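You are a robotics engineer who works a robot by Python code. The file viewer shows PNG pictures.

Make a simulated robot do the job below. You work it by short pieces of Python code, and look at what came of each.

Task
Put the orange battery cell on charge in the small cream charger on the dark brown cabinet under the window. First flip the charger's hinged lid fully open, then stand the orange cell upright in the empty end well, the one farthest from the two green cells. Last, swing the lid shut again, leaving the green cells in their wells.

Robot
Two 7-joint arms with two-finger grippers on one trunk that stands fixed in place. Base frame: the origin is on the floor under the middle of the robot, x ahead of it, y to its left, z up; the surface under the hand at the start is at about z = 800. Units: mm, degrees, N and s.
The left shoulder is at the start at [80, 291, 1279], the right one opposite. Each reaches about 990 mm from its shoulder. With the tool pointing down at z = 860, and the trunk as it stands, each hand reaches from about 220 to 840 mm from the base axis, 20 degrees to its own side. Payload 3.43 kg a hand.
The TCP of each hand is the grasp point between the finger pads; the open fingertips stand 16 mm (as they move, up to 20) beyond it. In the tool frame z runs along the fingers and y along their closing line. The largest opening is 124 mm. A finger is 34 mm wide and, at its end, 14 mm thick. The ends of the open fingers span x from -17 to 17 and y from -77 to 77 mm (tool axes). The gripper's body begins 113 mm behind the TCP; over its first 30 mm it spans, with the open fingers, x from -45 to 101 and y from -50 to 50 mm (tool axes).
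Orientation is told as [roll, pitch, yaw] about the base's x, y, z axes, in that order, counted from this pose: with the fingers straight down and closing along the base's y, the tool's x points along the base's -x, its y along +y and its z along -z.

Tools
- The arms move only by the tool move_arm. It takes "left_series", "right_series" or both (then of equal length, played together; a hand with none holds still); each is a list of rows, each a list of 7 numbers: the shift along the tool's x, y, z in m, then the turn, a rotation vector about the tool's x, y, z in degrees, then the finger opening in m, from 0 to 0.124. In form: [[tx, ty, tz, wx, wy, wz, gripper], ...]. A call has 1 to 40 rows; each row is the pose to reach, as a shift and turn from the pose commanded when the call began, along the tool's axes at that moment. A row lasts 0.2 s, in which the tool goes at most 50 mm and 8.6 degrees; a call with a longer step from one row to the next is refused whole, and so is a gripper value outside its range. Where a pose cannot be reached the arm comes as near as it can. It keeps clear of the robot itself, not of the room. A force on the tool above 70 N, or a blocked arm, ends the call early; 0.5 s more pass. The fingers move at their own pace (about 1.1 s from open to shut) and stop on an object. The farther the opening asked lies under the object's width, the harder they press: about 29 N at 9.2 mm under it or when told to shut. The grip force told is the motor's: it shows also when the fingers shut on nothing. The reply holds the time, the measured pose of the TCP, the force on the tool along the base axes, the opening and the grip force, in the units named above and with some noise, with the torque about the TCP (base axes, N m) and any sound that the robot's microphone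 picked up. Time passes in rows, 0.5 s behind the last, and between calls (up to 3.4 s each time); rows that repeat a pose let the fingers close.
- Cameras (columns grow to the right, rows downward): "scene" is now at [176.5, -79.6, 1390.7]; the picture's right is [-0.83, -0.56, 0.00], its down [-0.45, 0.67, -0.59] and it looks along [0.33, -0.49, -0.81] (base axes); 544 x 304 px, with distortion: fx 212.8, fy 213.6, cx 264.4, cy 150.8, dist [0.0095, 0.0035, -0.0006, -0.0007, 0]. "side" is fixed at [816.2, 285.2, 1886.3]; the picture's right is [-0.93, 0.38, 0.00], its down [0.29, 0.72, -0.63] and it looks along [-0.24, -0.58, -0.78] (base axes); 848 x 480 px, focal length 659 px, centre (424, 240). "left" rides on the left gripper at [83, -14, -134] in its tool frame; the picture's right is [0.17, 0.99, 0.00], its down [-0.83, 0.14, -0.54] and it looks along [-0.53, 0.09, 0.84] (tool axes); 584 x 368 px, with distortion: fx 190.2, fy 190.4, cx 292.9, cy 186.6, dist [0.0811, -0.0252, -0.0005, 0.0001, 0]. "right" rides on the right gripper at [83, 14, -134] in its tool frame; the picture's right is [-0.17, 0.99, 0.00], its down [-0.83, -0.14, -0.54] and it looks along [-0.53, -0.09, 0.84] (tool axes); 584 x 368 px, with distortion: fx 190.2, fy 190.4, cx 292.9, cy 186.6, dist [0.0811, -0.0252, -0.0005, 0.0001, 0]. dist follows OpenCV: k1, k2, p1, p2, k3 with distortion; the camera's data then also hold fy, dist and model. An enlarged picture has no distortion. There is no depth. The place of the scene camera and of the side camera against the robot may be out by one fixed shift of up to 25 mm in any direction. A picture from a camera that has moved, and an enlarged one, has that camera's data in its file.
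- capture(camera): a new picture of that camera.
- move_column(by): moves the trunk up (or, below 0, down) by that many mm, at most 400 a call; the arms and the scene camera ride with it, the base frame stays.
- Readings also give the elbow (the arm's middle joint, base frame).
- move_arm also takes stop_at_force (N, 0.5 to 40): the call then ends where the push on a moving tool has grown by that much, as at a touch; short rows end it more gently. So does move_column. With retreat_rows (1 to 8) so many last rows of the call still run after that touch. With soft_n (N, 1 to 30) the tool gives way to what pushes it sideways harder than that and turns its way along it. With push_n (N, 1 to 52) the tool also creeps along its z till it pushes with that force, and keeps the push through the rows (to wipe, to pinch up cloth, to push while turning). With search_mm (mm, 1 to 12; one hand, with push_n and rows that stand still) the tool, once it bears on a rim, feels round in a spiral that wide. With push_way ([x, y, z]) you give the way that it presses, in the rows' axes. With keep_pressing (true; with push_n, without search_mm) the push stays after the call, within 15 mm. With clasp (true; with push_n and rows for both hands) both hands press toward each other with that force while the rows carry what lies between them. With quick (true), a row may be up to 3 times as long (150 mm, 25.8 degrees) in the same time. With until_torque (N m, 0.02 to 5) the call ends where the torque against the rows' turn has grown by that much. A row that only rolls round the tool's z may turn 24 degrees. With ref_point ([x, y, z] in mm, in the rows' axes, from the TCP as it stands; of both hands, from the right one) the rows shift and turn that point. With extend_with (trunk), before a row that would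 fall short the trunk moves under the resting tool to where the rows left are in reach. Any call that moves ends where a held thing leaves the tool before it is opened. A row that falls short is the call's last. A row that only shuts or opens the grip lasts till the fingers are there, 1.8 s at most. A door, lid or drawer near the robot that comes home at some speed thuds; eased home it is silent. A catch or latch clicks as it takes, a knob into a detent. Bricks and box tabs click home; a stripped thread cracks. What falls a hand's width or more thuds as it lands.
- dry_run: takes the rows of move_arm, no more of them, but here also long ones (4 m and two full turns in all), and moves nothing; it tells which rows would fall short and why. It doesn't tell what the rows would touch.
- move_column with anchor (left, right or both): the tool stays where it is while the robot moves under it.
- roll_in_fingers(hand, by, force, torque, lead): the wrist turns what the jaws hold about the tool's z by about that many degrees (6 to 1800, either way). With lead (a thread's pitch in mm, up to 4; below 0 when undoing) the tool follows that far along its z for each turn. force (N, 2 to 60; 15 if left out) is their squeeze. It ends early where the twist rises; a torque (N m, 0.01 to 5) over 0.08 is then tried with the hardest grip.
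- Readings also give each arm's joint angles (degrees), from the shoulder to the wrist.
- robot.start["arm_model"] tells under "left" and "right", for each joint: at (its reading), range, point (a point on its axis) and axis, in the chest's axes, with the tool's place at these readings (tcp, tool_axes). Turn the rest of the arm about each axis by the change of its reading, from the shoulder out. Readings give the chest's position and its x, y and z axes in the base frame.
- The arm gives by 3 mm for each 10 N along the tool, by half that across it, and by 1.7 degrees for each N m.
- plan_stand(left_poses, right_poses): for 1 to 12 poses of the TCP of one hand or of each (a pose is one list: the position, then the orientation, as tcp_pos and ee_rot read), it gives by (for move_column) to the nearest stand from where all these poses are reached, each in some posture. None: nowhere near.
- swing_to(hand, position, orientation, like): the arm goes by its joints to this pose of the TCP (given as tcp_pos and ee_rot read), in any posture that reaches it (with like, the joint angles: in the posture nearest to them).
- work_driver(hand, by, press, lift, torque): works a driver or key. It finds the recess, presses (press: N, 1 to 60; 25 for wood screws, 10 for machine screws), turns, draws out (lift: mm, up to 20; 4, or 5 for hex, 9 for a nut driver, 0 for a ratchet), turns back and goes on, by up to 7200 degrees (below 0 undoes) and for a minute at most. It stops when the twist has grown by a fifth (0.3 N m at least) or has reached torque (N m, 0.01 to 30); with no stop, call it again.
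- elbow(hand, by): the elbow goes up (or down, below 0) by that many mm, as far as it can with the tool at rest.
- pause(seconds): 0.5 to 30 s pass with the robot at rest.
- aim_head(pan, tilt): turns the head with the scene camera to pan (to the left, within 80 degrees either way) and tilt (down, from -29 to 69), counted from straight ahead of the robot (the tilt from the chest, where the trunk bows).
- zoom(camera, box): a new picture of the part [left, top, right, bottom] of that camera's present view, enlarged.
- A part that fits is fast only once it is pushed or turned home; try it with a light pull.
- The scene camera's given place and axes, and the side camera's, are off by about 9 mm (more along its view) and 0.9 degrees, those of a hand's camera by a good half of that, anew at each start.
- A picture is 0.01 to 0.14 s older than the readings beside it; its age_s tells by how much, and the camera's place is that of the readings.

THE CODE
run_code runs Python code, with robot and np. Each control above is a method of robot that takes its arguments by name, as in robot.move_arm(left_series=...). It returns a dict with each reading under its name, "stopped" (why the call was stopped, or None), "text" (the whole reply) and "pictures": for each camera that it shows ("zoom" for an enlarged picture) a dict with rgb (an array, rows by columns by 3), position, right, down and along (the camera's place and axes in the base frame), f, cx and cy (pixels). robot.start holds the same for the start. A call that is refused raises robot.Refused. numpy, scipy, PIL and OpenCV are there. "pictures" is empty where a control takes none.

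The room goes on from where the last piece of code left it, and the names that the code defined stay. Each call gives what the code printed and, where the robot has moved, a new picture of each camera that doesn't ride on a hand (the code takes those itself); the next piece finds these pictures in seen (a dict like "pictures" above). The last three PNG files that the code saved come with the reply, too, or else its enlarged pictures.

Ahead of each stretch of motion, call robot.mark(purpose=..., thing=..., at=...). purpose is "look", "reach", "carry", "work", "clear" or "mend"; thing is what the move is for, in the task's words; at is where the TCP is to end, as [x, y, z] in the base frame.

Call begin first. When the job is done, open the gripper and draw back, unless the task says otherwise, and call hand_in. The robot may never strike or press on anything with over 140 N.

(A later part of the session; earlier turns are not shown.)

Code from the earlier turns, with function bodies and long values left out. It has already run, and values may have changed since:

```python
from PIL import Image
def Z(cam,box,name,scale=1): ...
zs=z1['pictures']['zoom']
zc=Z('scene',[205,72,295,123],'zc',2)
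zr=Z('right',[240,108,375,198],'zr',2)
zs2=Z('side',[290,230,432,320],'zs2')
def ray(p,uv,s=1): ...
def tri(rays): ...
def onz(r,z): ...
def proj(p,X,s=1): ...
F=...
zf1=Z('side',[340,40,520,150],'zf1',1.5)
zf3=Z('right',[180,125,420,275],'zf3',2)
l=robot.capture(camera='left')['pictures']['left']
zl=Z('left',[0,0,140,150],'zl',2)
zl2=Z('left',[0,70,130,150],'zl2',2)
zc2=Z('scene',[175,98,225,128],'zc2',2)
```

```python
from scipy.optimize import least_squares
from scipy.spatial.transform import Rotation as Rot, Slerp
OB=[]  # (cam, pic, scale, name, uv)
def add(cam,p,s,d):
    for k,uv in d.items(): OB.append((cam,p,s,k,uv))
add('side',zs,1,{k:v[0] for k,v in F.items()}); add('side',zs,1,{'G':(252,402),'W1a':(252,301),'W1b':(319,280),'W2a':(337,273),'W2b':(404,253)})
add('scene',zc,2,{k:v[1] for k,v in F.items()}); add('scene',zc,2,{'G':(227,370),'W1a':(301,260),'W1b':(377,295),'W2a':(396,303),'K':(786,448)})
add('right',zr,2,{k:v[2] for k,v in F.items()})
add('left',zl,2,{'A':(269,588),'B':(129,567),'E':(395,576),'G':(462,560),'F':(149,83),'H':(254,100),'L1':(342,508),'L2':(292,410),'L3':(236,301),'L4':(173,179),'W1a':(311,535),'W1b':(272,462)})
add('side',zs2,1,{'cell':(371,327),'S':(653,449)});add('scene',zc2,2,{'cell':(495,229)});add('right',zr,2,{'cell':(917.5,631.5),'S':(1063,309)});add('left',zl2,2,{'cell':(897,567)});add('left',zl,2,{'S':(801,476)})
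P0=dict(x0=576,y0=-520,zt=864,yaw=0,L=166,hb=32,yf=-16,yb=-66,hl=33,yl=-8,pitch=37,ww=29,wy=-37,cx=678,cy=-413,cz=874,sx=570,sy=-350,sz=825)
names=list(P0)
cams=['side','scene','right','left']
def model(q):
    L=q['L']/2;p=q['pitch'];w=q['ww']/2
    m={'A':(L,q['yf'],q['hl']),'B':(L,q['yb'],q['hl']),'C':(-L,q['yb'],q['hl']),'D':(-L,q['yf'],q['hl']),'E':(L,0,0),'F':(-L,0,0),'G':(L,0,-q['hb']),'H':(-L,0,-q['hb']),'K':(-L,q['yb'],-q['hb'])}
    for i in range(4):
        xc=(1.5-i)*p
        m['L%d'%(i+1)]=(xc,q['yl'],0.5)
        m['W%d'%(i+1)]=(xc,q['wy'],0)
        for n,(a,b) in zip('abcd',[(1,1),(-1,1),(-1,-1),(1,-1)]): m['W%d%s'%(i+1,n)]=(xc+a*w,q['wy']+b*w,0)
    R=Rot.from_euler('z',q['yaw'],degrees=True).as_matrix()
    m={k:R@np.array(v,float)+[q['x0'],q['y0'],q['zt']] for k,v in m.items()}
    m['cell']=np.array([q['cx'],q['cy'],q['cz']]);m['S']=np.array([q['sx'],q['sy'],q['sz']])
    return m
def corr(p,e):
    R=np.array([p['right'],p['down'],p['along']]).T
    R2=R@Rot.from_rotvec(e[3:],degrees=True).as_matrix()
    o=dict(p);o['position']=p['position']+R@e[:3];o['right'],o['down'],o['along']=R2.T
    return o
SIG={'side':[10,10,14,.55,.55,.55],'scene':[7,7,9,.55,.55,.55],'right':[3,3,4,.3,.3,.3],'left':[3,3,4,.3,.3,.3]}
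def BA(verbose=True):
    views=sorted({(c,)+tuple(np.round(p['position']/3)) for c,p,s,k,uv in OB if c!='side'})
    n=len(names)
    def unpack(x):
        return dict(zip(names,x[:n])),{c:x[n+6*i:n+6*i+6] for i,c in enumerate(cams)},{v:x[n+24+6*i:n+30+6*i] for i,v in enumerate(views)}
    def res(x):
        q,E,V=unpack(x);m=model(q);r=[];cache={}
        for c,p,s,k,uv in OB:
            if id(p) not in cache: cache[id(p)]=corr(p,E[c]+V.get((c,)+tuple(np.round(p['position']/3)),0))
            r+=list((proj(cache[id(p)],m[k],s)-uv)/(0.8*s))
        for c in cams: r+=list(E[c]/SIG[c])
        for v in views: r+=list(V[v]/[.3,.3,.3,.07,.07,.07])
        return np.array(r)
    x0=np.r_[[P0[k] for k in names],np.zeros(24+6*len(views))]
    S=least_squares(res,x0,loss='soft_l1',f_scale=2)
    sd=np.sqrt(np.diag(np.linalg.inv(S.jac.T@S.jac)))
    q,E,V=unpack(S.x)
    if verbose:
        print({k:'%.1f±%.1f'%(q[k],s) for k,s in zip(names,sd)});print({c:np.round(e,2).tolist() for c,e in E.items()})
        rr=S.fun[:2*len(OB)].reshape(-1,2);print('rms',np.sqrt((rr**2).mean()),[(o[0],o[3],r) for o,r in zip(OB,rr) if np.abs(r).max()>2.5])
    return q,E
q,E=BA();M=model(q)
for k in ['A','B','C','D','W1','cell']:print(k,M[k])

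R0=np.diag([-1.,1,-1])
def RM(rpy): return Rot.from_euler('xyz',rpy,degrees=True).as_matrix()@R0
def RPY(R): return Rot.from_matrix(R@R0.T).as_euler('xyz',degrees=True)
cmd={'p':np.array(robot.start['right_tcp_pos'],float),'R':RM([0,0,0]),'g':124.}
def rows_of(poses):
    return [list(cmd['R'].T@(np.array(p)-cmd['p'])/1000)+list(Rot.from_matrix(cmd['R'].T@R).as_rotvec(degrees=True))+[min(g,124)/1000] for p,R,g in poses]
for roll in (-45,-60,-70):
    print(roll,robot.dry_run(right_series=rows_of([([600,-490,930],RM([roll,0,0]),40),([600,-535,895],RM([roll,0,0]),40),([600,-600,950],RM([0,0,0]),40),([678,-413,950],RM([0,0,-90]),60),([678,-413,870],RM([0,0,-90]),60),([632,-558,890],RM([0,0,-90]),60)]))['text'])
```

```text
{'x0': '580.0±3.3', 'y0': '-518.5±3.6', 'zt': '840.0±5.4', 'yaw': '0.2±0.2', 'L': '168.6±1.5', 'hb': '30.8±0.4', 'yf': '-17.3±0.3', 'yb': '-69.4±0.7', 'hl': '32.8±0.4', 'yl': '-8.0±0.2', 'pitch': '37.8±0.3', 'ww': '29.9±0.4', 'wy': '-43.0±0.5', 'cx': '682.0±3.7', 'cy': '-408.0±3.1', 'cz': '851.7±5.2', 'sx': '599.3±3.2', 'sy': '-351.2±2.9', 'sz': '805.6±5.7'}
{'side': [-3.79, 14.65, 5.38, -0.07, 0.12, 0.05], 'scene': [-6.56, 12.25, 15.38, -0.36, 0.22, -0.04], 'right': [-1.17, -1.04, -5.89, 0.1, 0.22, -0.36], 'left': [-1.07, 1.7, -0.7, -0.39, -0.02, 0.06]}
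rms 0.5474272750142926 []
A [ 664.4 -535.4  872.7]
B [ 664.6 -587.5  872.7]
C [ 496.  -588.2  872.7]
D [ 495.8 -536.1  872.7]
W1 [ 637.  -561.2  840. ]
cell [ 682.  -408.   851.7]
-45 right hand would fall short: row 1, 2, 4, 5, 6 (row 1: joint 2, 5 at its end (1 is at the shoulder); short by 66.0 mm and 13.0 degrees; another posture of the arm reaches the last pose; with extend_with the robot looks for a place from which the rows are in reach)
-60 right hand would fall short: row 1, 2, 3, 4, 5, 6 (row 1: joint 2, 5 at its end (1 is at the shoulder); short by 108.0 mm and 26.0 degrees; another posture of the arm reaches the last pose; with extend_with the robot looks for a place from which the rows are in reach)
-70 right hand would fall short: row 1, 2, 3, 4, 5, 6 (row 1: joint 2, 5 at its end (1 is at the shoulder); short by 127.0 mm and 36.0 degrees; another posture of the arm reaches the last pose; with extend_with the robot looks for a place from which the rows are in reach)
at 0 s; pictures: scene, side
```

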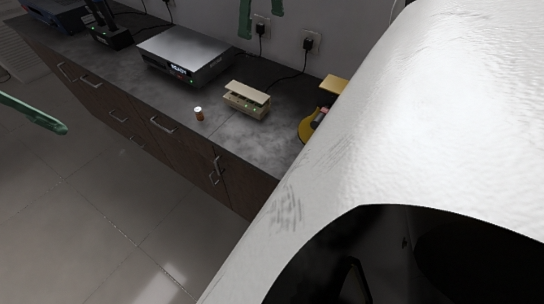

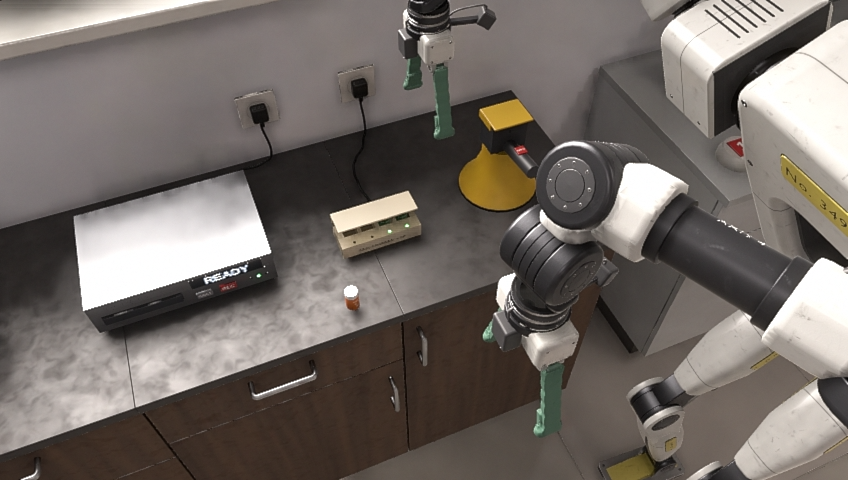

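```python
AM=robot.start['arm_model']
chest_p=np.array(robot.start['chest position']);chest_R=np.array(robot.start['chest axes']).T
def FK(qj,hand='right',dz=0,pts=False):
    a=AM[hand];R=np.eye(3);t=np.zeros(3);P=[]
    for i in range(7):
        ax=np.array(a['axis'][i]);ax=ax/np.linalg.norm(ax);p=np.array(a['point'][i])
        P.append(chest_R@(R@p+t)+chest_p+[0,0,dz])
        Ri=Rot.from_rotvec(ax*np.radians(qj[i]-a['at'][i])).as_matrix()
        t=R@(p-Ri@p)+t;R=R@Ri
    p=chest_R@(R@np.array(a['tcp'])+t)+chest_p+[0,0,dz];RR=chest_R@R@np.array(a['tool_axes']).T
    return (p,RR,P) if pts else (p,RR)
for h in ('right','left'):
    p,R,P=FK(AM[h]['at'],h,pts=True);print(p,RPY(R),P)
def IK(p,R,q0,hand='right',dz=0,w=0.003,m=3):
    rg=np.array(AM[hand]['range']);q0=np.clip(q0,rg[:,0]+m+.01,rg[:,1]-m-.01)
    def f(x):
        a,b=FK(x,hand,dz);return np.r_[a-p,3*Rot.from_matrix(b@R.T).as_rotvec(degrees=True),w*(x-q0)]
    S=least_squares(f,q0,bounds=(rg[:,0]+m,rg[:,1]-m),max_nfev=40)
    return S.x,np.linalg.norm(S.fun[:6])
rng=np.random.default_rng(0)
def sols(p,rpy,hand='right',dz=0,n=14):
    rg=np.array(AM[hand]['range']);out=[]
    for i in range(n):
        q0=np.array(AM[hand]['at']) if i==0 else rng.uniform(rg[:,0],rg[:,1])
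        x,e=IK(np.array(p),RM(rpy) if len(np.shape(rpy))==1 else rpy,q0,hand,dz)
        if e<1: out.append(x)
    out.sort(key=lambda x:np.abs(x-AM[hand]['at']).sum())
    return out
for p,rpy in [([615,-535,870],[-50,0,0]),([615,-535,870],[-30,0,0]),([682,-408,845],[0,0,-90]),([637,-561,865],[0,0,-90]),([682,-408,845],[0,0,90]),([637,-561,865],[0,0,90])]:
    print(p,rpy)
    for x in sols(p,rpy)[:7]: print('   ',x,FK(x,pts=True)[2][3])
```

```text
[ 482.  -522.5 1146.6] [-0. -0. -0.] [array([  80.6, -216.8, 1278.8]), array([  80.6, -291.7, 1278.8]), array([ 107.8, -383.1, 1343.8]), array([ 202.6, -588.3, 1493.8]), array([ 458. , -487.1, 1459.4]), array([ 482. , -522.5, 1391.5]), array([ 482. , -522.5, 1336.5])]
[ 567.2  -18.  1128.8] [-0. -0. -0.] [array([  80.6,  215.3, 1278.8]), array([  80.6,  290.3, 1278.8]), array([ 182. ,  280.8, 1333. ]), array([ 420.1,  227.6, 1451.6]), array([ 526.6,  -27.7, 1442.4]), array([ 567.1,  -17.9, 1373.8]), array([ 567.1,  -17.9, 1318.7])]
[615, -535, 870] [-50, 0, 0]
    [  74.7  -20.    37.3   71.7   78.3   -5.7 -115.1] [ 363.5 -178.4 1041.7]
    [  74.7  -20.    37.3   71.7   78.3   -5.7 -115.1] [ 363.5 -178.4 1041.7]
[615, -535, 870] [-30, 0, 0]
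    [-57.1 144.   55.9  75.  -79.6 -11.7 131.1] [ 407.9 -496.3 1284.9]
    [ 121.7   36.6 -121.5   74.6  -81.   -13.2  130.4] [ 406.2 -499.2 1279.2]
    [ 128.8   31.8 -138.    77.5  -71.4   -3.8  135.6] [ 417.8 -476.3 1314.8]
    [  57.3   27.3  -13.5   86.8    0.4 -112.    -0.9] [ 273.7 -461.2  990.6]
    [ 128.3  -16.3  134.2   86.2   19.    19.9 -169. ] [ 454.8 -206.1 1319.9]
[682, -408, 845] [0, 0, -90]
    [ 110.1   32.5  -94.4   52.4  -78.4   -0.2 -159.9] [ 418.2 -471.2 1225.4]
[637, -561, 865] [0, 0, -90]
    [ -43.3  144.    18.3   67.7  -34.5   33.6 -140.2] [ 391.7 -509.7 1347.9]
    [ 117.9   46.4 -110.1   55.6  -72.5   11.  -169. ] [ 367.6 -549.5 1263.9]
    [ 119.6   46.1 -114.3   56.6  -70.4   13.3 -167.3] [ 368.7 -548.6 1270.5]
    [ 129.1   42.7 -137.8   62.2  -55.9   24.8 -156.1] [ 377.2 -537.  1309.3]
    [126.7   8.5 130.2  62.5  55.1  25.2 -76.1] [ 456.6 -373.2 1311.2]
[682, -408, 845] [0, 0, 90]
    [107.8  32.4 -88.3  50.9 -81.   -4.5  18. ] [ 416.8 -470.6 1215.3]
    [ 128.8   25.9 -144.    65.   -46.2   27.4   45.7] [ 433.8 -443.2 1315.3]
    [127.4  -4.6 139.4  64.8  47.1  27.  113.1] [ 465.  -281.5 1313.6]
    [120.1  -8.9 120.2  59.1  64.4  16.1 126.5] [ 465.3 -259.9 1272.4]
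    [109.3 -10.8  92.4  50.9  81.   -4.5 140.1] [ 459.3 -251.  1215.4]
    [  67.6    5.7   12.8   70.4  -10.8 -109.8  -93.3] [ 345.1 -336.8 1001.2]
[637, -561, 865] [0, 0, 90]
    [-44.4 142.5  22.6  66.8 -38.9  32.3  36.6] [ 388.6 -515.9 1341.6]
    [-45.6 141.3  26.6  65.9 -42.8  30.9  33.7] [ 385.9 -521.2 1335.4]
    [-43.9 143.2  20.6  67.2 -36.8  32.9  38.1] [ 390.  -513.1 1344.7]
    [-43.3 144.   18.4  67.7 -34.5  33.6  39.8] [ 391.7 -509.7 1347.9]
    [113.3  46.8 -99.   53.  -77.4   4.7   7. ] [ 365.3 -550.5 1246.8]
    [110.4  46.8 -92.   51.4 -80.2   0.6   4.8] [ 364.2 -550.3 1236.6]
    [109.6  46.8 -90.   51.  -81.   -0.7   4.2] [ 363.9 -550.1 1233.6]
at 0 s; pictures: none, as the robot has not moved
```

```python
S0=corr(robot.start['pictures']['side'],E['side'])
for n,uv,z in [('wall1',(0,228),804),('wall2',(513,91),804),('rec bottom front',(277,277),808),('rec top front',(273,254),880),('rec top back',(243,171),880),('yellow edge',(459,180),804),('yellow c',(500,178),804)]:
    print(n,onz(ray(S0,uv),z))
def dry(poses): return robot.dry_run(right_series=rows_of(poses))['text']
for roll in (-10,-20,-30):
    print('lid',roll,dry([([610,-470,900],RM([roll,0,0]),124),([610,-470,845],RM([roll,0,0]),124),([610,-540,915],RM([roll,0,0]),124)]))
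for roll in (-20,-30,-40):
    print('lid straddle',roll,dry([([610,-515,900],RM([roll,0,0]),124),([610,-540,870],RM([roll,0,0]),124),([610,-600,925],RM([0,0,0]),124)]))
    Rr=Rot.from_euler('x',roll,degrees=True).as_matrix()@RM([0,0,90])
    print('lid yaw90',roll,dry([([610,-500,900],Rr,124),([610,-525,860],Rr,124),([610,-590,925],RM([0,0,90]),124)]))
for lean in (0,4,8,12):
    Rr=Rot.from_euler('x',lean,degrees=True).as_matrix()@RM([0,0,90])
    print('pick',lean,dry([([610,-540,915],RM([0,0,0]),124),([682,-408,920],Rr,60),([682,-408,845],Rr,60),([637,-561,930],Rr,60),([637,-561,860],Rr,60)]))
for dz in (0,-100,-200):
    for p,R in [([682,-408,845],RM([0,0,90])),([637,-561,860],RM([0,0,90])),([610,-470,845],RM([-12,0,0])),([610,-525,860],Rot.from_euler('x',-30,degrees=True).as_matrix()@RM([0,0,90]))]:
        print(dz,p,*IK(np.array(p),R,[-50,135,50,65,-60,15,40],dz=dz,m=1))
print(robot.plan_stand(right_poses=[[682,-408,845,0,0,90],[637,-561,860,0,0,90],[610,-470,845,-12,0,0]])['text'])
```

```text
wall1 [1310.5 -875.3  804. ]
wall2 [  99.2 -871.3  804. ]
rec bottom front [ 801.2 -526.3  808. ]
rec top front [ 796.3 -526.5  880. ]
rec top back [ 800.3 -767.3  880. ]
yellow edge [ 355.6 -636.5  804. ]
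yellow c [ 267.5 -607.2  804. ]
lid -10 every row is in reach
lid -20 every row is in reach
lid -30 right hand would fall short: row 1, 2 (row 1: joint 2, 5 at its end (1 is at the shoulder); short by 13.0 mm and 2.0 degrees; another posture of the arm reaches the last pose; with extend_with the robot looks for a place from which the rows are in reach)
lid straddle -20 every row is in reach
lid yaw90 -20 every row is in reach
lid straddle -30 every row is in reach
lid yaw90 -30 every row is in reach
lid straddle -40 right hand would fall short: row 1, 2 (row 1: joint 2, 5 at its end (1 is at the shoulder); short by 35.0 mm and 5.0 degrees; another posture of the arm reaches the last pose; with extend_with the robot looks for a place from which the rows are in reach)
lid yaw90 -40 right hand would fall short: row 1, 2 (row 1: joint 2, 5 at its end (1 is at the shoulder); short by 86.0 mm and 29.0 degrees; another posture of the arm reaches the last pose; with extend_with the robot looks for a place from which the rows are in reach)
pick 0 right hand would fall short: row 3 (row 3: joint 1, 2 at its end (1 is at the shoulder); short by 19.0 mm and 0.0 degrees; another posture of the arm reaches the last pose; with extend_with the robot looks for a place from which the rows are in reach)
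pick 4 every row is in reach
pick 8 every row is in reach
pick 12 every row is in reach
0 [682, -408, 845] [-65.  146.   73.5  58.8 -71.2   6.7  26.5] 4.323807218319062
0 [637, -561, 860] [-52.5 136.9  44.8  61.3 -57.2  23.6  22.6] 0.00013956535264336476
0 [610, -470, 845] [-58.5 139.   61.3  78.7 -71.5  -2.1 128.5] 0.00045243472887925815
0 [610, -525, 860] [-55.8 146.   50.8  77.  -76.5  -9.3  44.6] 0.0002385137726478894
-100 [682, -408, 845] [-54.1 146.   70.8  61.7 -79.5  12.4  27.8] 0.001991682157793644
-100 [637, -561, 860] [-41.1 135.5  44.7  65.1 -67.5  25.7  20. ] 0.00014410319270333332
-100 [610, -470, 845] [-46.3 137.5  59.6  84.4 -78.9   3.8 130. ] 0.0004750376244214847
-100 [610, -525, 860] [-42.1 145.5  46.1  84.3 -80.9  -1.8  45.5] 0.0002102821251439917
-200 [682, -408, 845] [-41.7 146.   64.8  65.1 -83.   20.3  29. ] 4.232305069597725
-200 [637, -561, 860] [-31.7 137.6  44.2  62.4 -78.1  30.4  14.5] 0.0009998891302608367
-200 [610, -470, 845] [-32.5 139.6  53.6  85.7 -83.   13.6 128.9] 0.00046251095119873774
-200 [610, -525, 860] [-28.3 146.   41.2  88.2 -83.    6.5  42.7] 4.719495168968626
by: -200.0
at 0 s; pictures: scene, side
```

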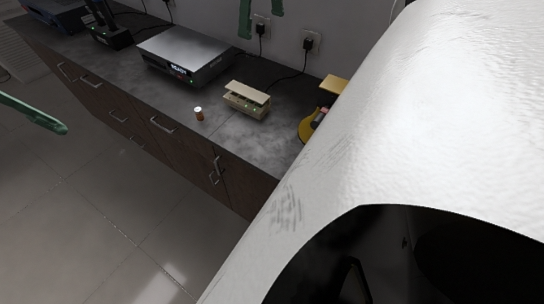

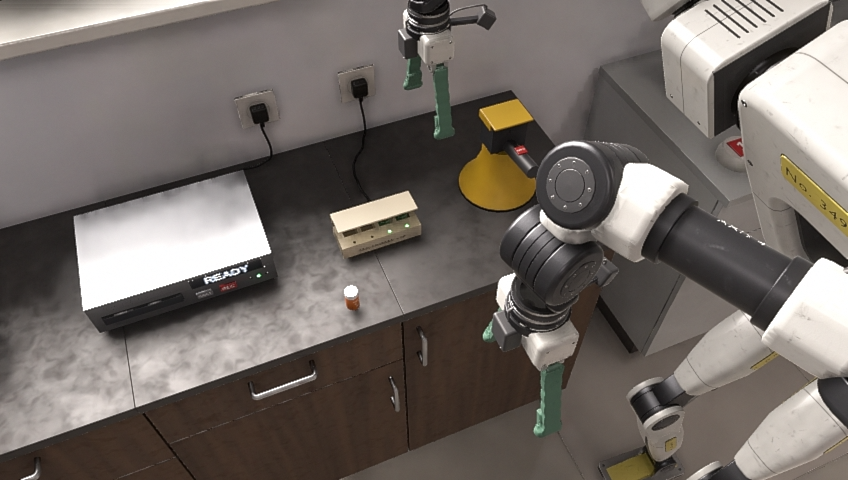

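```python
import cv2
zf5=Z('right',[120,140,500,368],'zf5',2)
def tool_pose(r): return np.array(r['right_tcp_pos'],float),RM(r['right_ee_rot'])
def ortho(p,origin,ex,ey,rx,ry,k,name,grid=10):
    xs=np.arange(rx[0],rx[1],1/k);ys=np.arange(ry[0],ry[1],1/k)
    X=origin+xs[None,:,None]*np.array(ex)+ys[:,None,None]*np.array(ey)
    d=X-p['position'];zz=d@p['along']
    u=(d@p['right'])/zz*p['f']+p['cx'];v=(d@p['down'])/zz*p.get('fy',p['f'])+p['cy']
    im=cv2.remap(np.ascontiguousarray(p['rgb']),u.astype(np.float32),v.astype(np.float32),cv2.INTER_CUBIC)
    ov=im.copy()
    for x in range(int(np.ceil(rx[0]/grid)*grid),int(rx[1]),grid):
        c=int(round((x-rx[0])*k));cv2.line(ov,(c,0),(c,im.shape[0]),(255,255,0),1)
    for y in range(int(np.ceil(ry[0]/grid)*grid),int(ry[1]),grid):
        c=int(round((y-ry[0])*k));cv2.line(ov,(0,c),(im.shape[1],c),(255,255,0),1)
    im=cv2.addWeighted(im,.75,ov,.25,0)
    for x in range(int(np.ceil(rx[0]/grid)*grid),int(rx[1]),grid): cv2.putText(im,str(x),(int((x-rx[0])*k)+2,12),0,.4,(255,60,60),1)
    for y in range(int(np.ceil(ry[0]/grid)*grid),int(ry[1]),grid): cv2.putText(im,str(y),(2,int((y-ry[0])*k)-2),0,.4,(255,60,60),1)
    if name: Image.fromarray(im).save(name+'.png')
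    return im
tp,tR=tool_pose(robot.start)
print(tR.T@(zf5['position']-tp))
_=ortho(zf5,tp+tR[:,0]*12,tR[:,1],tR[:,2],(-95,95),(-115,30),6,'o1')
_=ortho(zf3,tp+tR[:,0]*13,tR[:,1],tR[:,2],(-95,95),(-45,30),6,'o2')
```

```text
zf5 {'position': array([ 396.9, -508.1, 1280.9]), 'right': array([0.2, 1. , 0. ]), 'down': array([ 0.8, -0.1,  0.5]), 'along': array([ 0.5, -0.1, -0.8]), 'f': 308.3, 'cx': 267.0, 'cy': 83.5, 'age_s': 0.071} (372, 584, 3)
[  84.9   13.8 -133. ]
at 0 s; pictures: zf5.png, o1.png, o2.png
```

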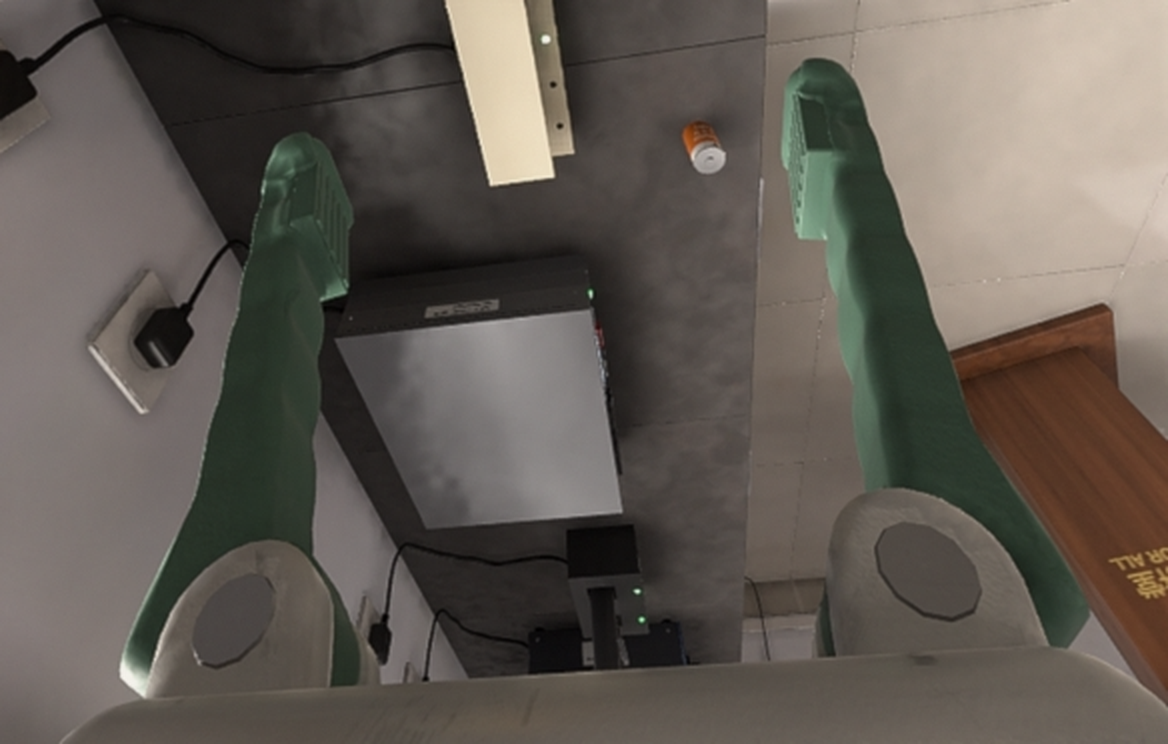

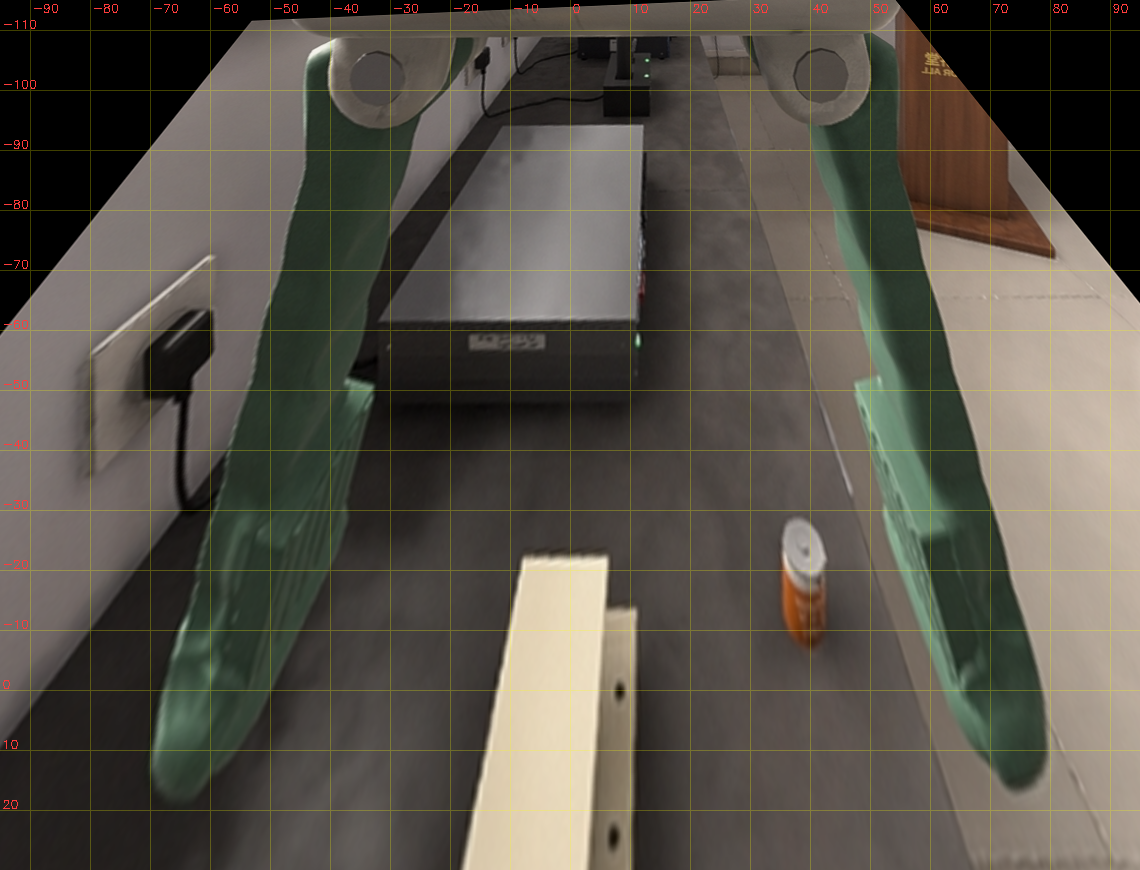

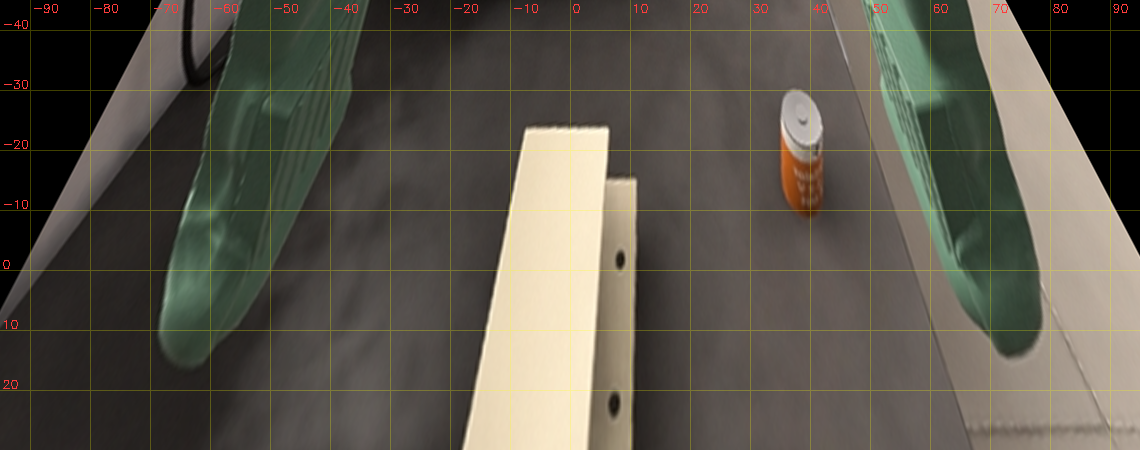

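```python
def path(way,step=45,ang=7.8,ease=True,nmin=2,smooth=0):
    W=[(cmd['p'],cmd['R'],cmd['g'])]+[(np.array(p,float),R,g) for p,R,g in way]
    s=[0]
    for a,b in zip(W,W[1:]):
        s.append(s[-1]+max(np.linalg.norm(a[0]-b[0])/step,np.degrees(Rot.from_matrix(a[1].T@b[1]).magnitude())/ang,1e-3))
    s=np.array(s);sl=Slerp(s,Rot.from_matrix([w[1] for w in W]))
    n=nmin
    while True:
        v=np.minimum(1,np.minimum(np.arange(1,n+1)/2.5,np.arange(n,0,-1)/3.5)) if ease else np.ones(n)
        if v.sum()>=s[-1]: break
        n+=1
    ts=np.minimum(np.cumsum(v)/v.sum()*s[-1],s[-1])
    P=np.array([[np.interp(t,s,[w[0][i] for w in W]) for i in range(3)] for t in np.r_[0,ts]])
    for _ in range(smooth): P[1:-1]=.5*P[1:-1]+.25*(P[:-2]+P[2:])
    return [(p,sl(t).as_matrix(),float(np.interp(t,s,[w[2] for w in W]))) for p,t in zip(P[1:],ts)]
def go(poses,**kw):
    global last
    r=robot.move_arm(right_series=rows_of(poses),**kw);last=r
    if r['stopped'] or 'push_n' in kw or 'soft_n' in kw: cmd['p'],cmd['R']=tool_pose(r);cmd['g']=poses[-1][2]
    else: cmd['p'],cmd['R'],cmd['g']=np.array(poses[-1][0],float),poses[-1][1],poses[-1][2]
    print('aim',np.array(poses[-1][0]),RPY(poses[-1][1]),len(poses),'rows; stopped:',r['stopped'])
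    print('\n'.join(l for l in r['text'].split('\n') if not l.startswith('left_')))
    return r
TIP=np.array([0,-70,9.])
def at_tip(t,roll,g=124): R=RM([roll,0,0]);return (np.array(t,float)-R@TIP,R,g)
pre=at_tip([605,-503,880],-14)
ps=path([pre]);print(dry(ps))
robot.mark(purpose='reach',thing="charger's hinged lid",at=[float(v) for v in pre[0]])
r1=go(ps)
a1=Z('right',[70,0,470,260],'a1',2)
a2=Z('side',[300,180,480,320],'a2',1.5)
a3=Z('scene',[165,65,285,145],'a3',2)
```

```text
every row is in reach
aim [ 605.  -432.9  871.8] [-14.   0.   0.] 10 rows; stopped: None
time: 2.5
right_tcp_pos: [605.0, -430.7, 869.7]
right_ee_rot: [-14.1, 0.0, 0.0]
right_ft_force: [0.2, -0.1, -0.1]
right_wrist_torque: [0.01, 0.04, -0.02]
right_width: 124.2
right_gripper_force: 0.0
right_joint angles: [-48.4, 146.3, 46.6, 85.9, -65.6, 4.4, 140.6]
right_elbow: [408.7, -484.3, 1332.7]
right joints allow a turn about the tool's z of: [30.0, -310.0]
trunk travel left (down, up): [-435.0, 156.0]
chest position: [63.0, -0.5, 1288.8]
chest axes: [[0.8779, 0.0, -0.4788], [0.0, 1.0, -0.0002], [0.4788, 0.0002, 0.8779]]
head pan, tilt: [-56.2, 53.7]
a1 {'position': array([ 519.7, -386.1,  997.9]), 'right': array([ 0.2,  1. , -0.2]), 'down': array([ 0.8, -0. ,  0.6]), 'along': array([ 0.5, -0.3, -0.8]), 'f': 283.7, 'cx': 323.1, 'cy': 264.0, 'age_s': 0.075} (372, 584, 3)
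a2 {'position': array([ 816.2,  285.2, 1886.3]), 'right': array([-0.9,  0.4,  0. ]), 'down': array([ 0.3,  0.7, -0.6]), 'along': array([-0.2, -0.6, -0.8]), 'f': 2260.8, 'cx': 540.6, 'cy': 205.7, 'age_s': 0.09} (480, 848, 3)
a3 {'position': array([ 176.5,  -79.4, 1391.2]), 'right': array([-0.8, -0.6,  0. ]), 'down': array([-0.4,  0.7, -0.6]), 'along': array([ 0.3, -0.5, -0.8]), 'f': 821.8, 'cx': 423.5, 'cy': 329.3, 'age_s': 0.075} (307, 544, 3)
at 2 s; pictures: scene, side, a1.png, a2.png, a3.png
```

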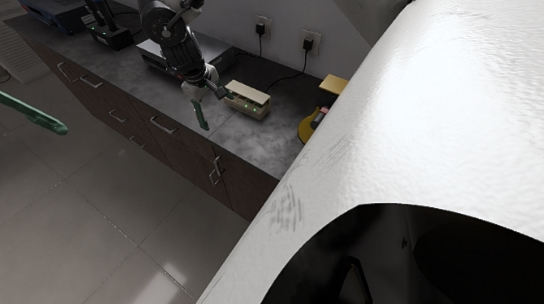

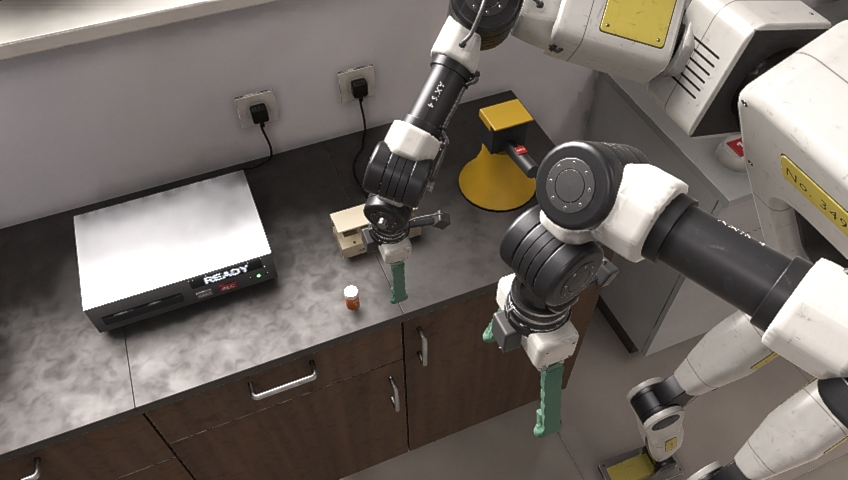

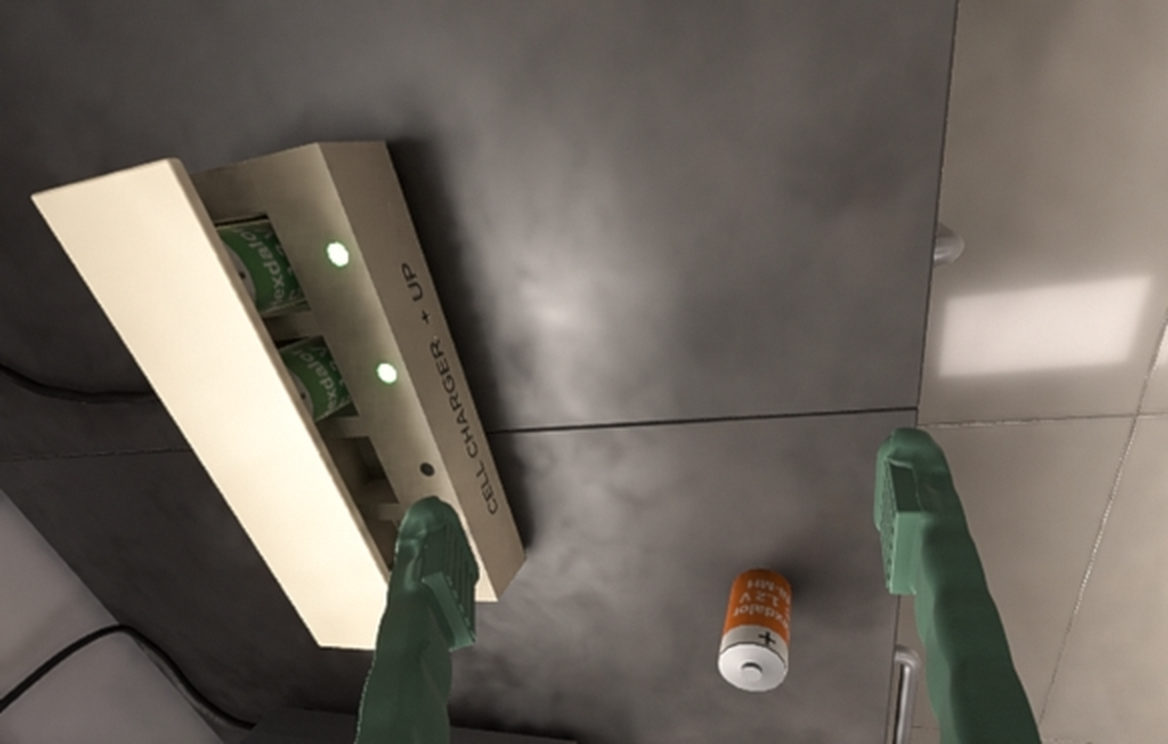

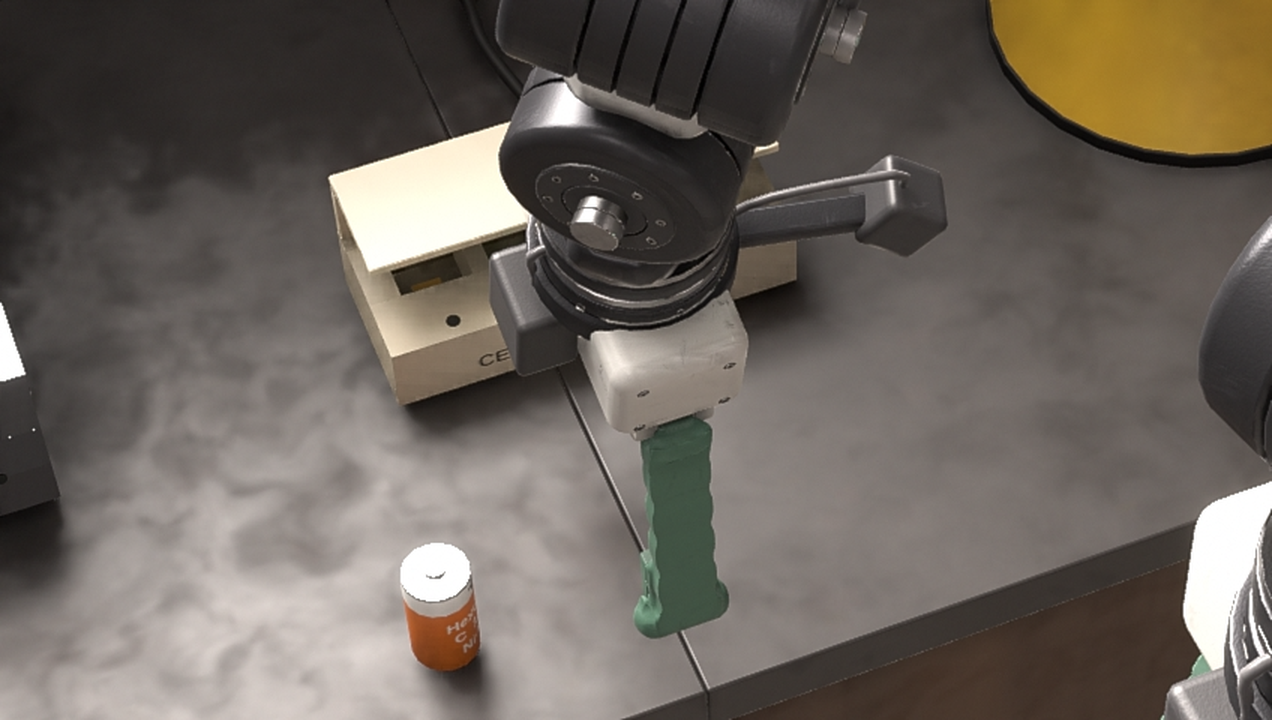

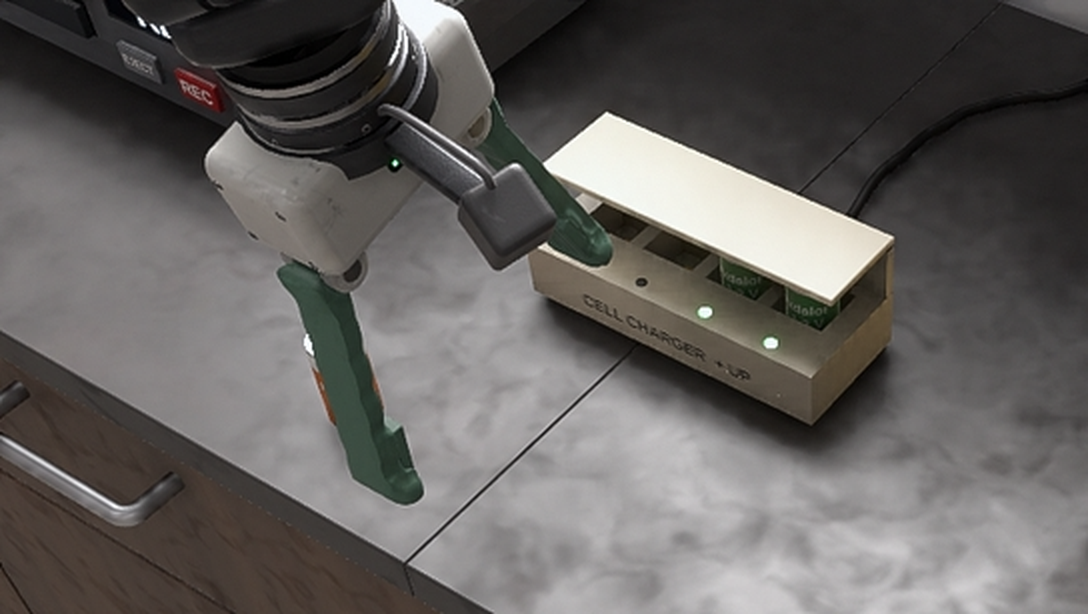

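```python
cap=robot.capture(camera='right');print(cap['text'][:600])
TP={'s':tool_pose(robot.start),'a':tool_pose(r1)}
print('cam in tool',TP['a'][1].T@(a1['position']-TP['a'][0]))
P0.update(tx=10.5,ty=70,tz=9,px=18,py=34,pz=-104);names=list(P0)
_model=model
def model(q):
    m=_model(q)
    for k,(p,R) in TP.items():
        for sy,ny in ((1,'f'),(-1,'r')):
            m[k+':piv'+ny]=p+R@[q['px'],sy*q['py'],q['pz']]
            for sx,nx in ((1,'+'),(-1,'-')): m[k+':tip'+ny+nx]=p+R@[sx*q['tx'],sy*q['ty'],q['tz']]
    return m
add('right',a1,2,{'C':(31,196),'D':(169,157),'F':(318,143),'H':(386,141),'G':(525,556),'E':(497,601),'B':(318,646),'L4':(338,254),'L3':(387,373),'L2':(427,469),'W4b':(268,214),'W3a':(358,415),'W2b':(369,436),'cell':(752.5,667.5),'S':(917,409)})
add('scene',a3,2,{'B':(607,112),'C':(894,236),'D':(833,302),'F':(812,375),'H':(811,425),'L2':(641,282),'L3':(705,312),'L4':(771,343),'S':(406,562),'a:tipf+':(405,486),'a:tipr+':(596,250),'a:pivf':(350,272),'a:pivr':(478,128)})
add('side',a2,1.5,{'a:tipf-':(653,618),'a:tipf+':(711,599)})
add('side',zf1,1.5,{'s:tipf-':(690,625),'s:tipf+':(772,600),'s:tipr-':(487,303),'s:tipr+':(564,283)})
add('right',zf5,2,{'s:pivr':(233,620),'s:pivf':(928,572)})
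add('right',zf3,2,{'s:tipr+':(183,300),'s:tipf+':(1003,187)})
PRI={'tx':(10.5,1),'ty':(70,.7),'tz':(9,.8)}
def BA(verbose=True):
    key=lambda c,p:(c,)+tuple(np.round(p['position']))
    views=sorted({key(c,p) for c,p,s,k,uv in OB if c!='side'})
    n=len(names)
    def unpack(x):
        return dict(zip(names,x[:n])),{c:x[n+6*i:n+6*i+6] for i,c in enumerate(cams)},{v:x[n+24+6*i:n+30+6*i] for i,v in enumerate(views)}
    def res(x):
        q,E,V=unpack(x);m=model(q);r=[];cache={}
        for c,p,s,k,uv in OB:
            if id(p) not in cache: cache[id(p)]=corr(p,E[c]+V.get(key(c,p),0))
            sg=0.8*s
            if 'tip' in k: sg=s*np.hypot(.8,.7*p['f']/np.linalg.norm(m[k]-p['position']))
            r+=list((proj(cache[id(p)],m[k],s)-uv)/sg)
        for c in cams: r+=list(E[c]/SIG[c])
        for v in views: r+=list(V[v]/[.4,.4,.4,.1,.1,.1])
        for k,(a,b) in PRI.items(): r.append((q[k]-a)/b)
        return np.array(r)
    x0=np.r_[[P0[k] for k in names],np.zeros(24+6*len(views))]
    S=least_squares(res,x0);S=least_squares(res,S.x,loss='soft_l1',f_scale=2)
    sd=np.sqrt(np.diag(np.linalg.inv(S.jac.T@S.jac)))
    q,E,V=unpack(S.x)
    if verbose:
        print({k:'%.1f±%.1f'%(q[k],s) for k,s in zip(names,sd)});print({c:np.round(e,2).tolist() for c,e in E.items()})
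        rr=S.fun[:2*len(OB)].reshape(-1,2);print('rms',np.sqrt((rr**2).mean()),[(o[0],o[3],r) for o,r in zip(OB,rr) if np.abs(r).max()>2.5])
    return q,E
q,E=BA();M=model(q)
for k in ['A','B','C','D','W1','cell']:print(k,M[k])
```

```text
taken
cam in tool [  85.3   12.  -135.2]
{'x0': '580.1±0.5', 'y0': '-525.6±0.6', 'zt': '833.5±1.1', 'yaw': '0.2±0.1', 'L': '169.9±0.4', 'hb': '31.2±0.3', 'yf': '-17.1±0.3', 'yb': '-69.8±0.3', 'hl': '33.2±0.3', 'yl': '-7.9±0.2', 'pitch': '38.1±0.1', 'ww': '29.9±0.3', 'wy': '-43.2±0.3', 'cx': '682.9±0.5', 'cy': '-414.1±0.7', 'cz': '844.9±1.1', 'sx': '599.5±0.5', 'sy': '-357.1±0.7', 'sz': '798.1±1.2', 'tx': '11.2±0.3', 'ty': '69.9±0.4', 'tz': '8.6±0.8', 'px': '13.4±1.0', 'py': '38.3±0.5', 'pz': '-102.6±1.2'}
{'side': [-4.8, 16.76, 2.89, 0.06, 0.08, 0.08], 'scene': [-5.04, 15.83, 17.75, -0.15, 0.46, -0.12], 'right': [-5.15, -1.84, -2.9, 0.22, 0.06, -0.55], 'left': [-2.88, -0.62, 2.02, -0.32, -0.11, 0.04]}
rms 0.6201609277270846 []
A [ 665.1 -542.4  866.7]
B [ 665.3 -595.1  866.7]
C [ 495.4 -595.8  866.7]
D [ 495.2 -543.   866.7]
W1 [ 637.4 -568.5  833.5]
cell [ 682.9 -414.1  844.9]
at 2 s; pictures: none, as the robot has not moved
```

```python
print(cap.keys())
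CT=TP['s'][1].T@(zf5['position']-TP['s'][0])
camR=lambda p:np.array([p['right'],p['down'],p['along']]).T
CR=RM([0,0,0]).T@camR(zf5)
def tool_from_cam(p):
    R=Rot.from_matrix(camR(p)@CR.T).as_matrix();return p['position']-R@CT,R
TP['a']=tool_from_cam(a1);TP['s']=tool_from_cam(zf5);print(TP['a'][0],RPY(TP['a'][1]),tool_from_cam(cap['pictures']['right'])[0])
q,E=BA();M=model(q)
for k in ['A','B','C','D','W1','cell']:print(k,M[k])
HY=q['y0']+q['yb']+2;HZ=q['zt']+q['hl']-1.5
print('hinge',HY,HZ)
def arc(a,r,x=605): return [x,HY+r*np.cos(np.radians(a)),HZ+r*np.sin(np.radians(a))]
way=[at_tip([605,-524,HZ-14],-14),at_tip([605,-540,HZ-14],-14)]+[at_tip(arc(a,r),ro) for a,r,ro in [(0,51,-17),(15,47,-19),(30,44,-19),(45,43,-17),(60,43,-15),(75,43,-14),(90,43,-14)]]
for w in way: print(w[0],'tip',w[0]+w[1]@TIP,'front tip',w[0]+w[1]@[0,70,9])
d=robot.dry_run(right_series=rows_of(way));print(d['text'],d.keys())
```

```text
dict_keys(['stopped', 'text', 'taken', 'pictures'])
[ 604.4 -431.9  872.2] [-14.    0.   -0.2] [ 604.4 -431.9  872.2]
{'x0': '579.5±0.5', 'y0': '-525.9±0.6', 'zt': '835.6±1.1', 'yaw': '0.2±0.1', 'L': '169.0±0.4', 'hb': '31.0±0.3', 'yf': '-17.0±0.3', 'yb': '-69.5±0.3', 'hl': '33.0±0.3', 'yl': '-7.9±0.2', 'pitch': '37.9±0.1', 'ww': '29.7±0.3', 'wy': '-42.9±0.3', 'cx': '681.9±0.5', 'cy': '-415.0±0.7', 'cz': '847.1±1.1', 'sx': '599.0±0.5', 'sy': '-358.3±0.7', 'sz': '800.5±1.2', 'tx': '11.1±0.3', 'ty': '69.8±0.4', 'tz': '8.4±0.8', 'px': '14.0±1.0', 'py': '38.1±0.5', 'pz': '-103.0±1.2'}
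{'side': [-4.41, 17.06, 9.61, 0.14, 0.06, 0.17], 'scene': [-4.54, 11.51, 19.27, -0.32, 0.42, -0.02], 'right': [-5.25, -1.82, -3.23, 0.16, -0.08, -0.54], 'left': [-5.51, -0.83, 2.1, -0.34, -0.15, 0.09]}
rms 0.6152142324947251 []
A [ 664.  -542.7  868.6]
B [ 664.2 -595.2  868.6]
C [ 495.1 -595.6  868.6]
D [ 495.  -543.1  868.6]
W1 [ 636.4 -568.7  835.6]
cell [ 681.9 -415.   847.1]
hinge -593.3929504549997 867.1362136890508
[ 605.  -453.9  844.9] tip [ 605.  -524.   853.1] front tip [ 605.  -388.2  819.3]
[ 605.  -469.9  844.9] tip [ 605.  -540.   853.1] front tip [ 605.  -404.2  819.3]
[ 605.  -472.8  855.3] tip [ 605.  -542.4  867.1] front tip [ 605.  -408.5  826.2]
[ 605.  -478.9  865. ] tip [ 605.  -548.   879.3] front tip [ 605.  -415.6  833.7]
[ 605.  -486.2  874.9] tip [ 605.  -555.3  889.1] front tip [ 605.  -422.9  843.6]
[ 605.  -493.4  885.7] tip [ 605.  -563.   897.5] front tip [ 605.  -429.1  856.6]
[ 605.  -501.9  895. ] tip [ 605.  -571.9  904.4] front tip [ 605.  -436.7  868.1]
[ 605.  -512.2  900.5] tip [ 605.  -582.3  908.7] front tip [ 605.  -446.4  874.8]
[ 605.  -523.3  901.9] tip [ 605.  -593.4  910.1] front tip [ 605.  -457.6  876.3]
every row is in reach dict_keys(['stopped', 'text', 'every row is in reach', 'pictures'])
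at 2 s; pictures: scene, side
```

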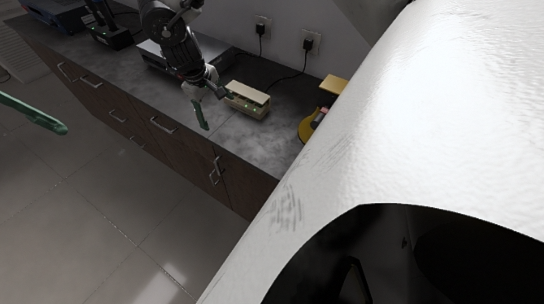

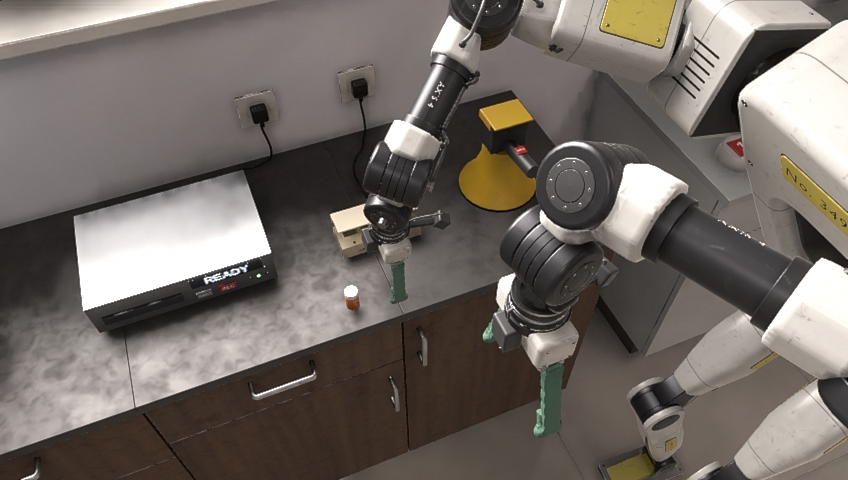

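```python
def edge(th): 
    t=np.radians(th);return np.array([605,HY+50.5*np.cos(t)+1.5*np.sin(t),HZ+50.5*np.sin(t)-1.5*np.cos(t)])
off=np.array([0,1.3,-9.8])
way=[at_tip([605,-514,859],-14),at_tip([605,-528,851],-14),at_tip([605,-541,850.5],-14)]
robot.mark(purpose='reach',thing="charger's hinged lid",at=[float(v) for v in way[-1][0]])
r=go(path(way,step=12),stop_at_force=5)
b1=Z('right',[90,80,330,230],'b1',2)
if not r['stopped']:
    ps=[at_tip(edge(t)+off,-14-min(3,t/10)) for t in (0,6,12,19,26,34,42,50,58)]+[at_tip(arc(a,43.5),-17) for a in (56,64,71,77,81)]
    robot.mark(purpose='work',thing="charger's hinged lid",at=[float(v) for v in ps[-1][0]])
    r=go(ps,stop_at_force=5)
b2=Z('right',[90,80,330,230],'b2',2)
b3=Z('scene',[200,62,300,125],'b3',2)
```

```text
aim [ 605.  -470.9  842.3] [-14.   0.   0.] 7 rows; stopped: None
time: 5.0
right_tcp_pos: [603.3, -469.8, 840.4]
right_ee_rot: [-14.0, -0.1, 0.0]
right_ft_force: [-0.4, -0.1, -0.2]
right_wrist_torque: [-0.03, -0.04, 0.04]
right_width: 124.2
right_gripper_force: 0.2
right_joint angles: [-51.0, 144.0, 44.1, 82.4, -61.6, 3.6, 136.0]
right_elbow: [404.1, -499.9, 1315.5]
right joints allow a turn about the tool's z of: [40.0, -310.0]
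trunk travel left (down, up): [-435.0, 156.0]
chest position: [62.9, -0.7, 1288.8]
chest axes: [[0.878, 0.0001, -0.4787], [-0.0001, 1.0, 0.0], [0.4787, 0.0, 0.878]]
head pan, tilt: [-56.2, 53.7]
b1 {'position': array([ 520.7, -426.4,  968.3]), 'right': array([ 0.2,  1. , -0.2]), 'down': array([ 0.8, -0. ,  0.6]), 'along': array([ 0.5, -0.3, -0.8]), 'f': 481.6, 'cx': 488.3, 'cy': 263.0, 'age_s': 0.089} (372, 584, 3)
aim [ 605.  -517.   898.2] [-17.   0.   0.] 14 rows; stopped: None
time: 8.7
right_tcp_pos: [603.9, -516.4, 897.9]
right_ee_rot: [-16.9, 0.1, 0.0]
right_ft_force: [0.0, 0.2, 0.2]
right_wrist_torque: [0.01, 0.02, -0.02]
right_width: 124.2
right_gripper_force: 0.1
right_joint angles: [-43.9, 141.0, 41.5, 83.5, -66.0, 5.1, 131.9]
right_elbow: [386.2, -515.1, 1353.2]
right joints allow a turn about the tool's z of: [40.0, -310.0]
trunk travel left (down, up): [-435.0, 156.0]
chest position: [62.9, -0.7, 1288.8]
chest axes: [[0.8779, 0.0, -0.4788], [0.0, 1.0, 0.0], [0.4788, 0.0, 0.8779]]
head pan, tilt: [-56.2, 53.7]
b2 {'position': array([ 521.2, -466.3, 1022.7]), 'right': array([ 0.2,  0.9, -0.3]), 'down': array([0.8, 0. , 0.6]), 'along': array([ 0.5, -0.3, -0.8]), 'f': 481.6, 'cx': 488.3, 'cy': 263.0, 'age_s': 0.071} (372, 584, 3)
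b3 {'position': array([ 176.4,  -79.6, 1391.1]), 'right': array([-0.8, -0.6,  0. ]), 'down': array([-0.4,  0.7, -0.6]), 'along': array([ 0.3, -0.5, -0.8]), 'f': 1043.7, 'cx': 342.1, 'cy': 432.9, 'age_s': 0.071} (307, 544, 3)
at 9 s; pictures: scene, side, b1.png, b2.png, b3.png
```

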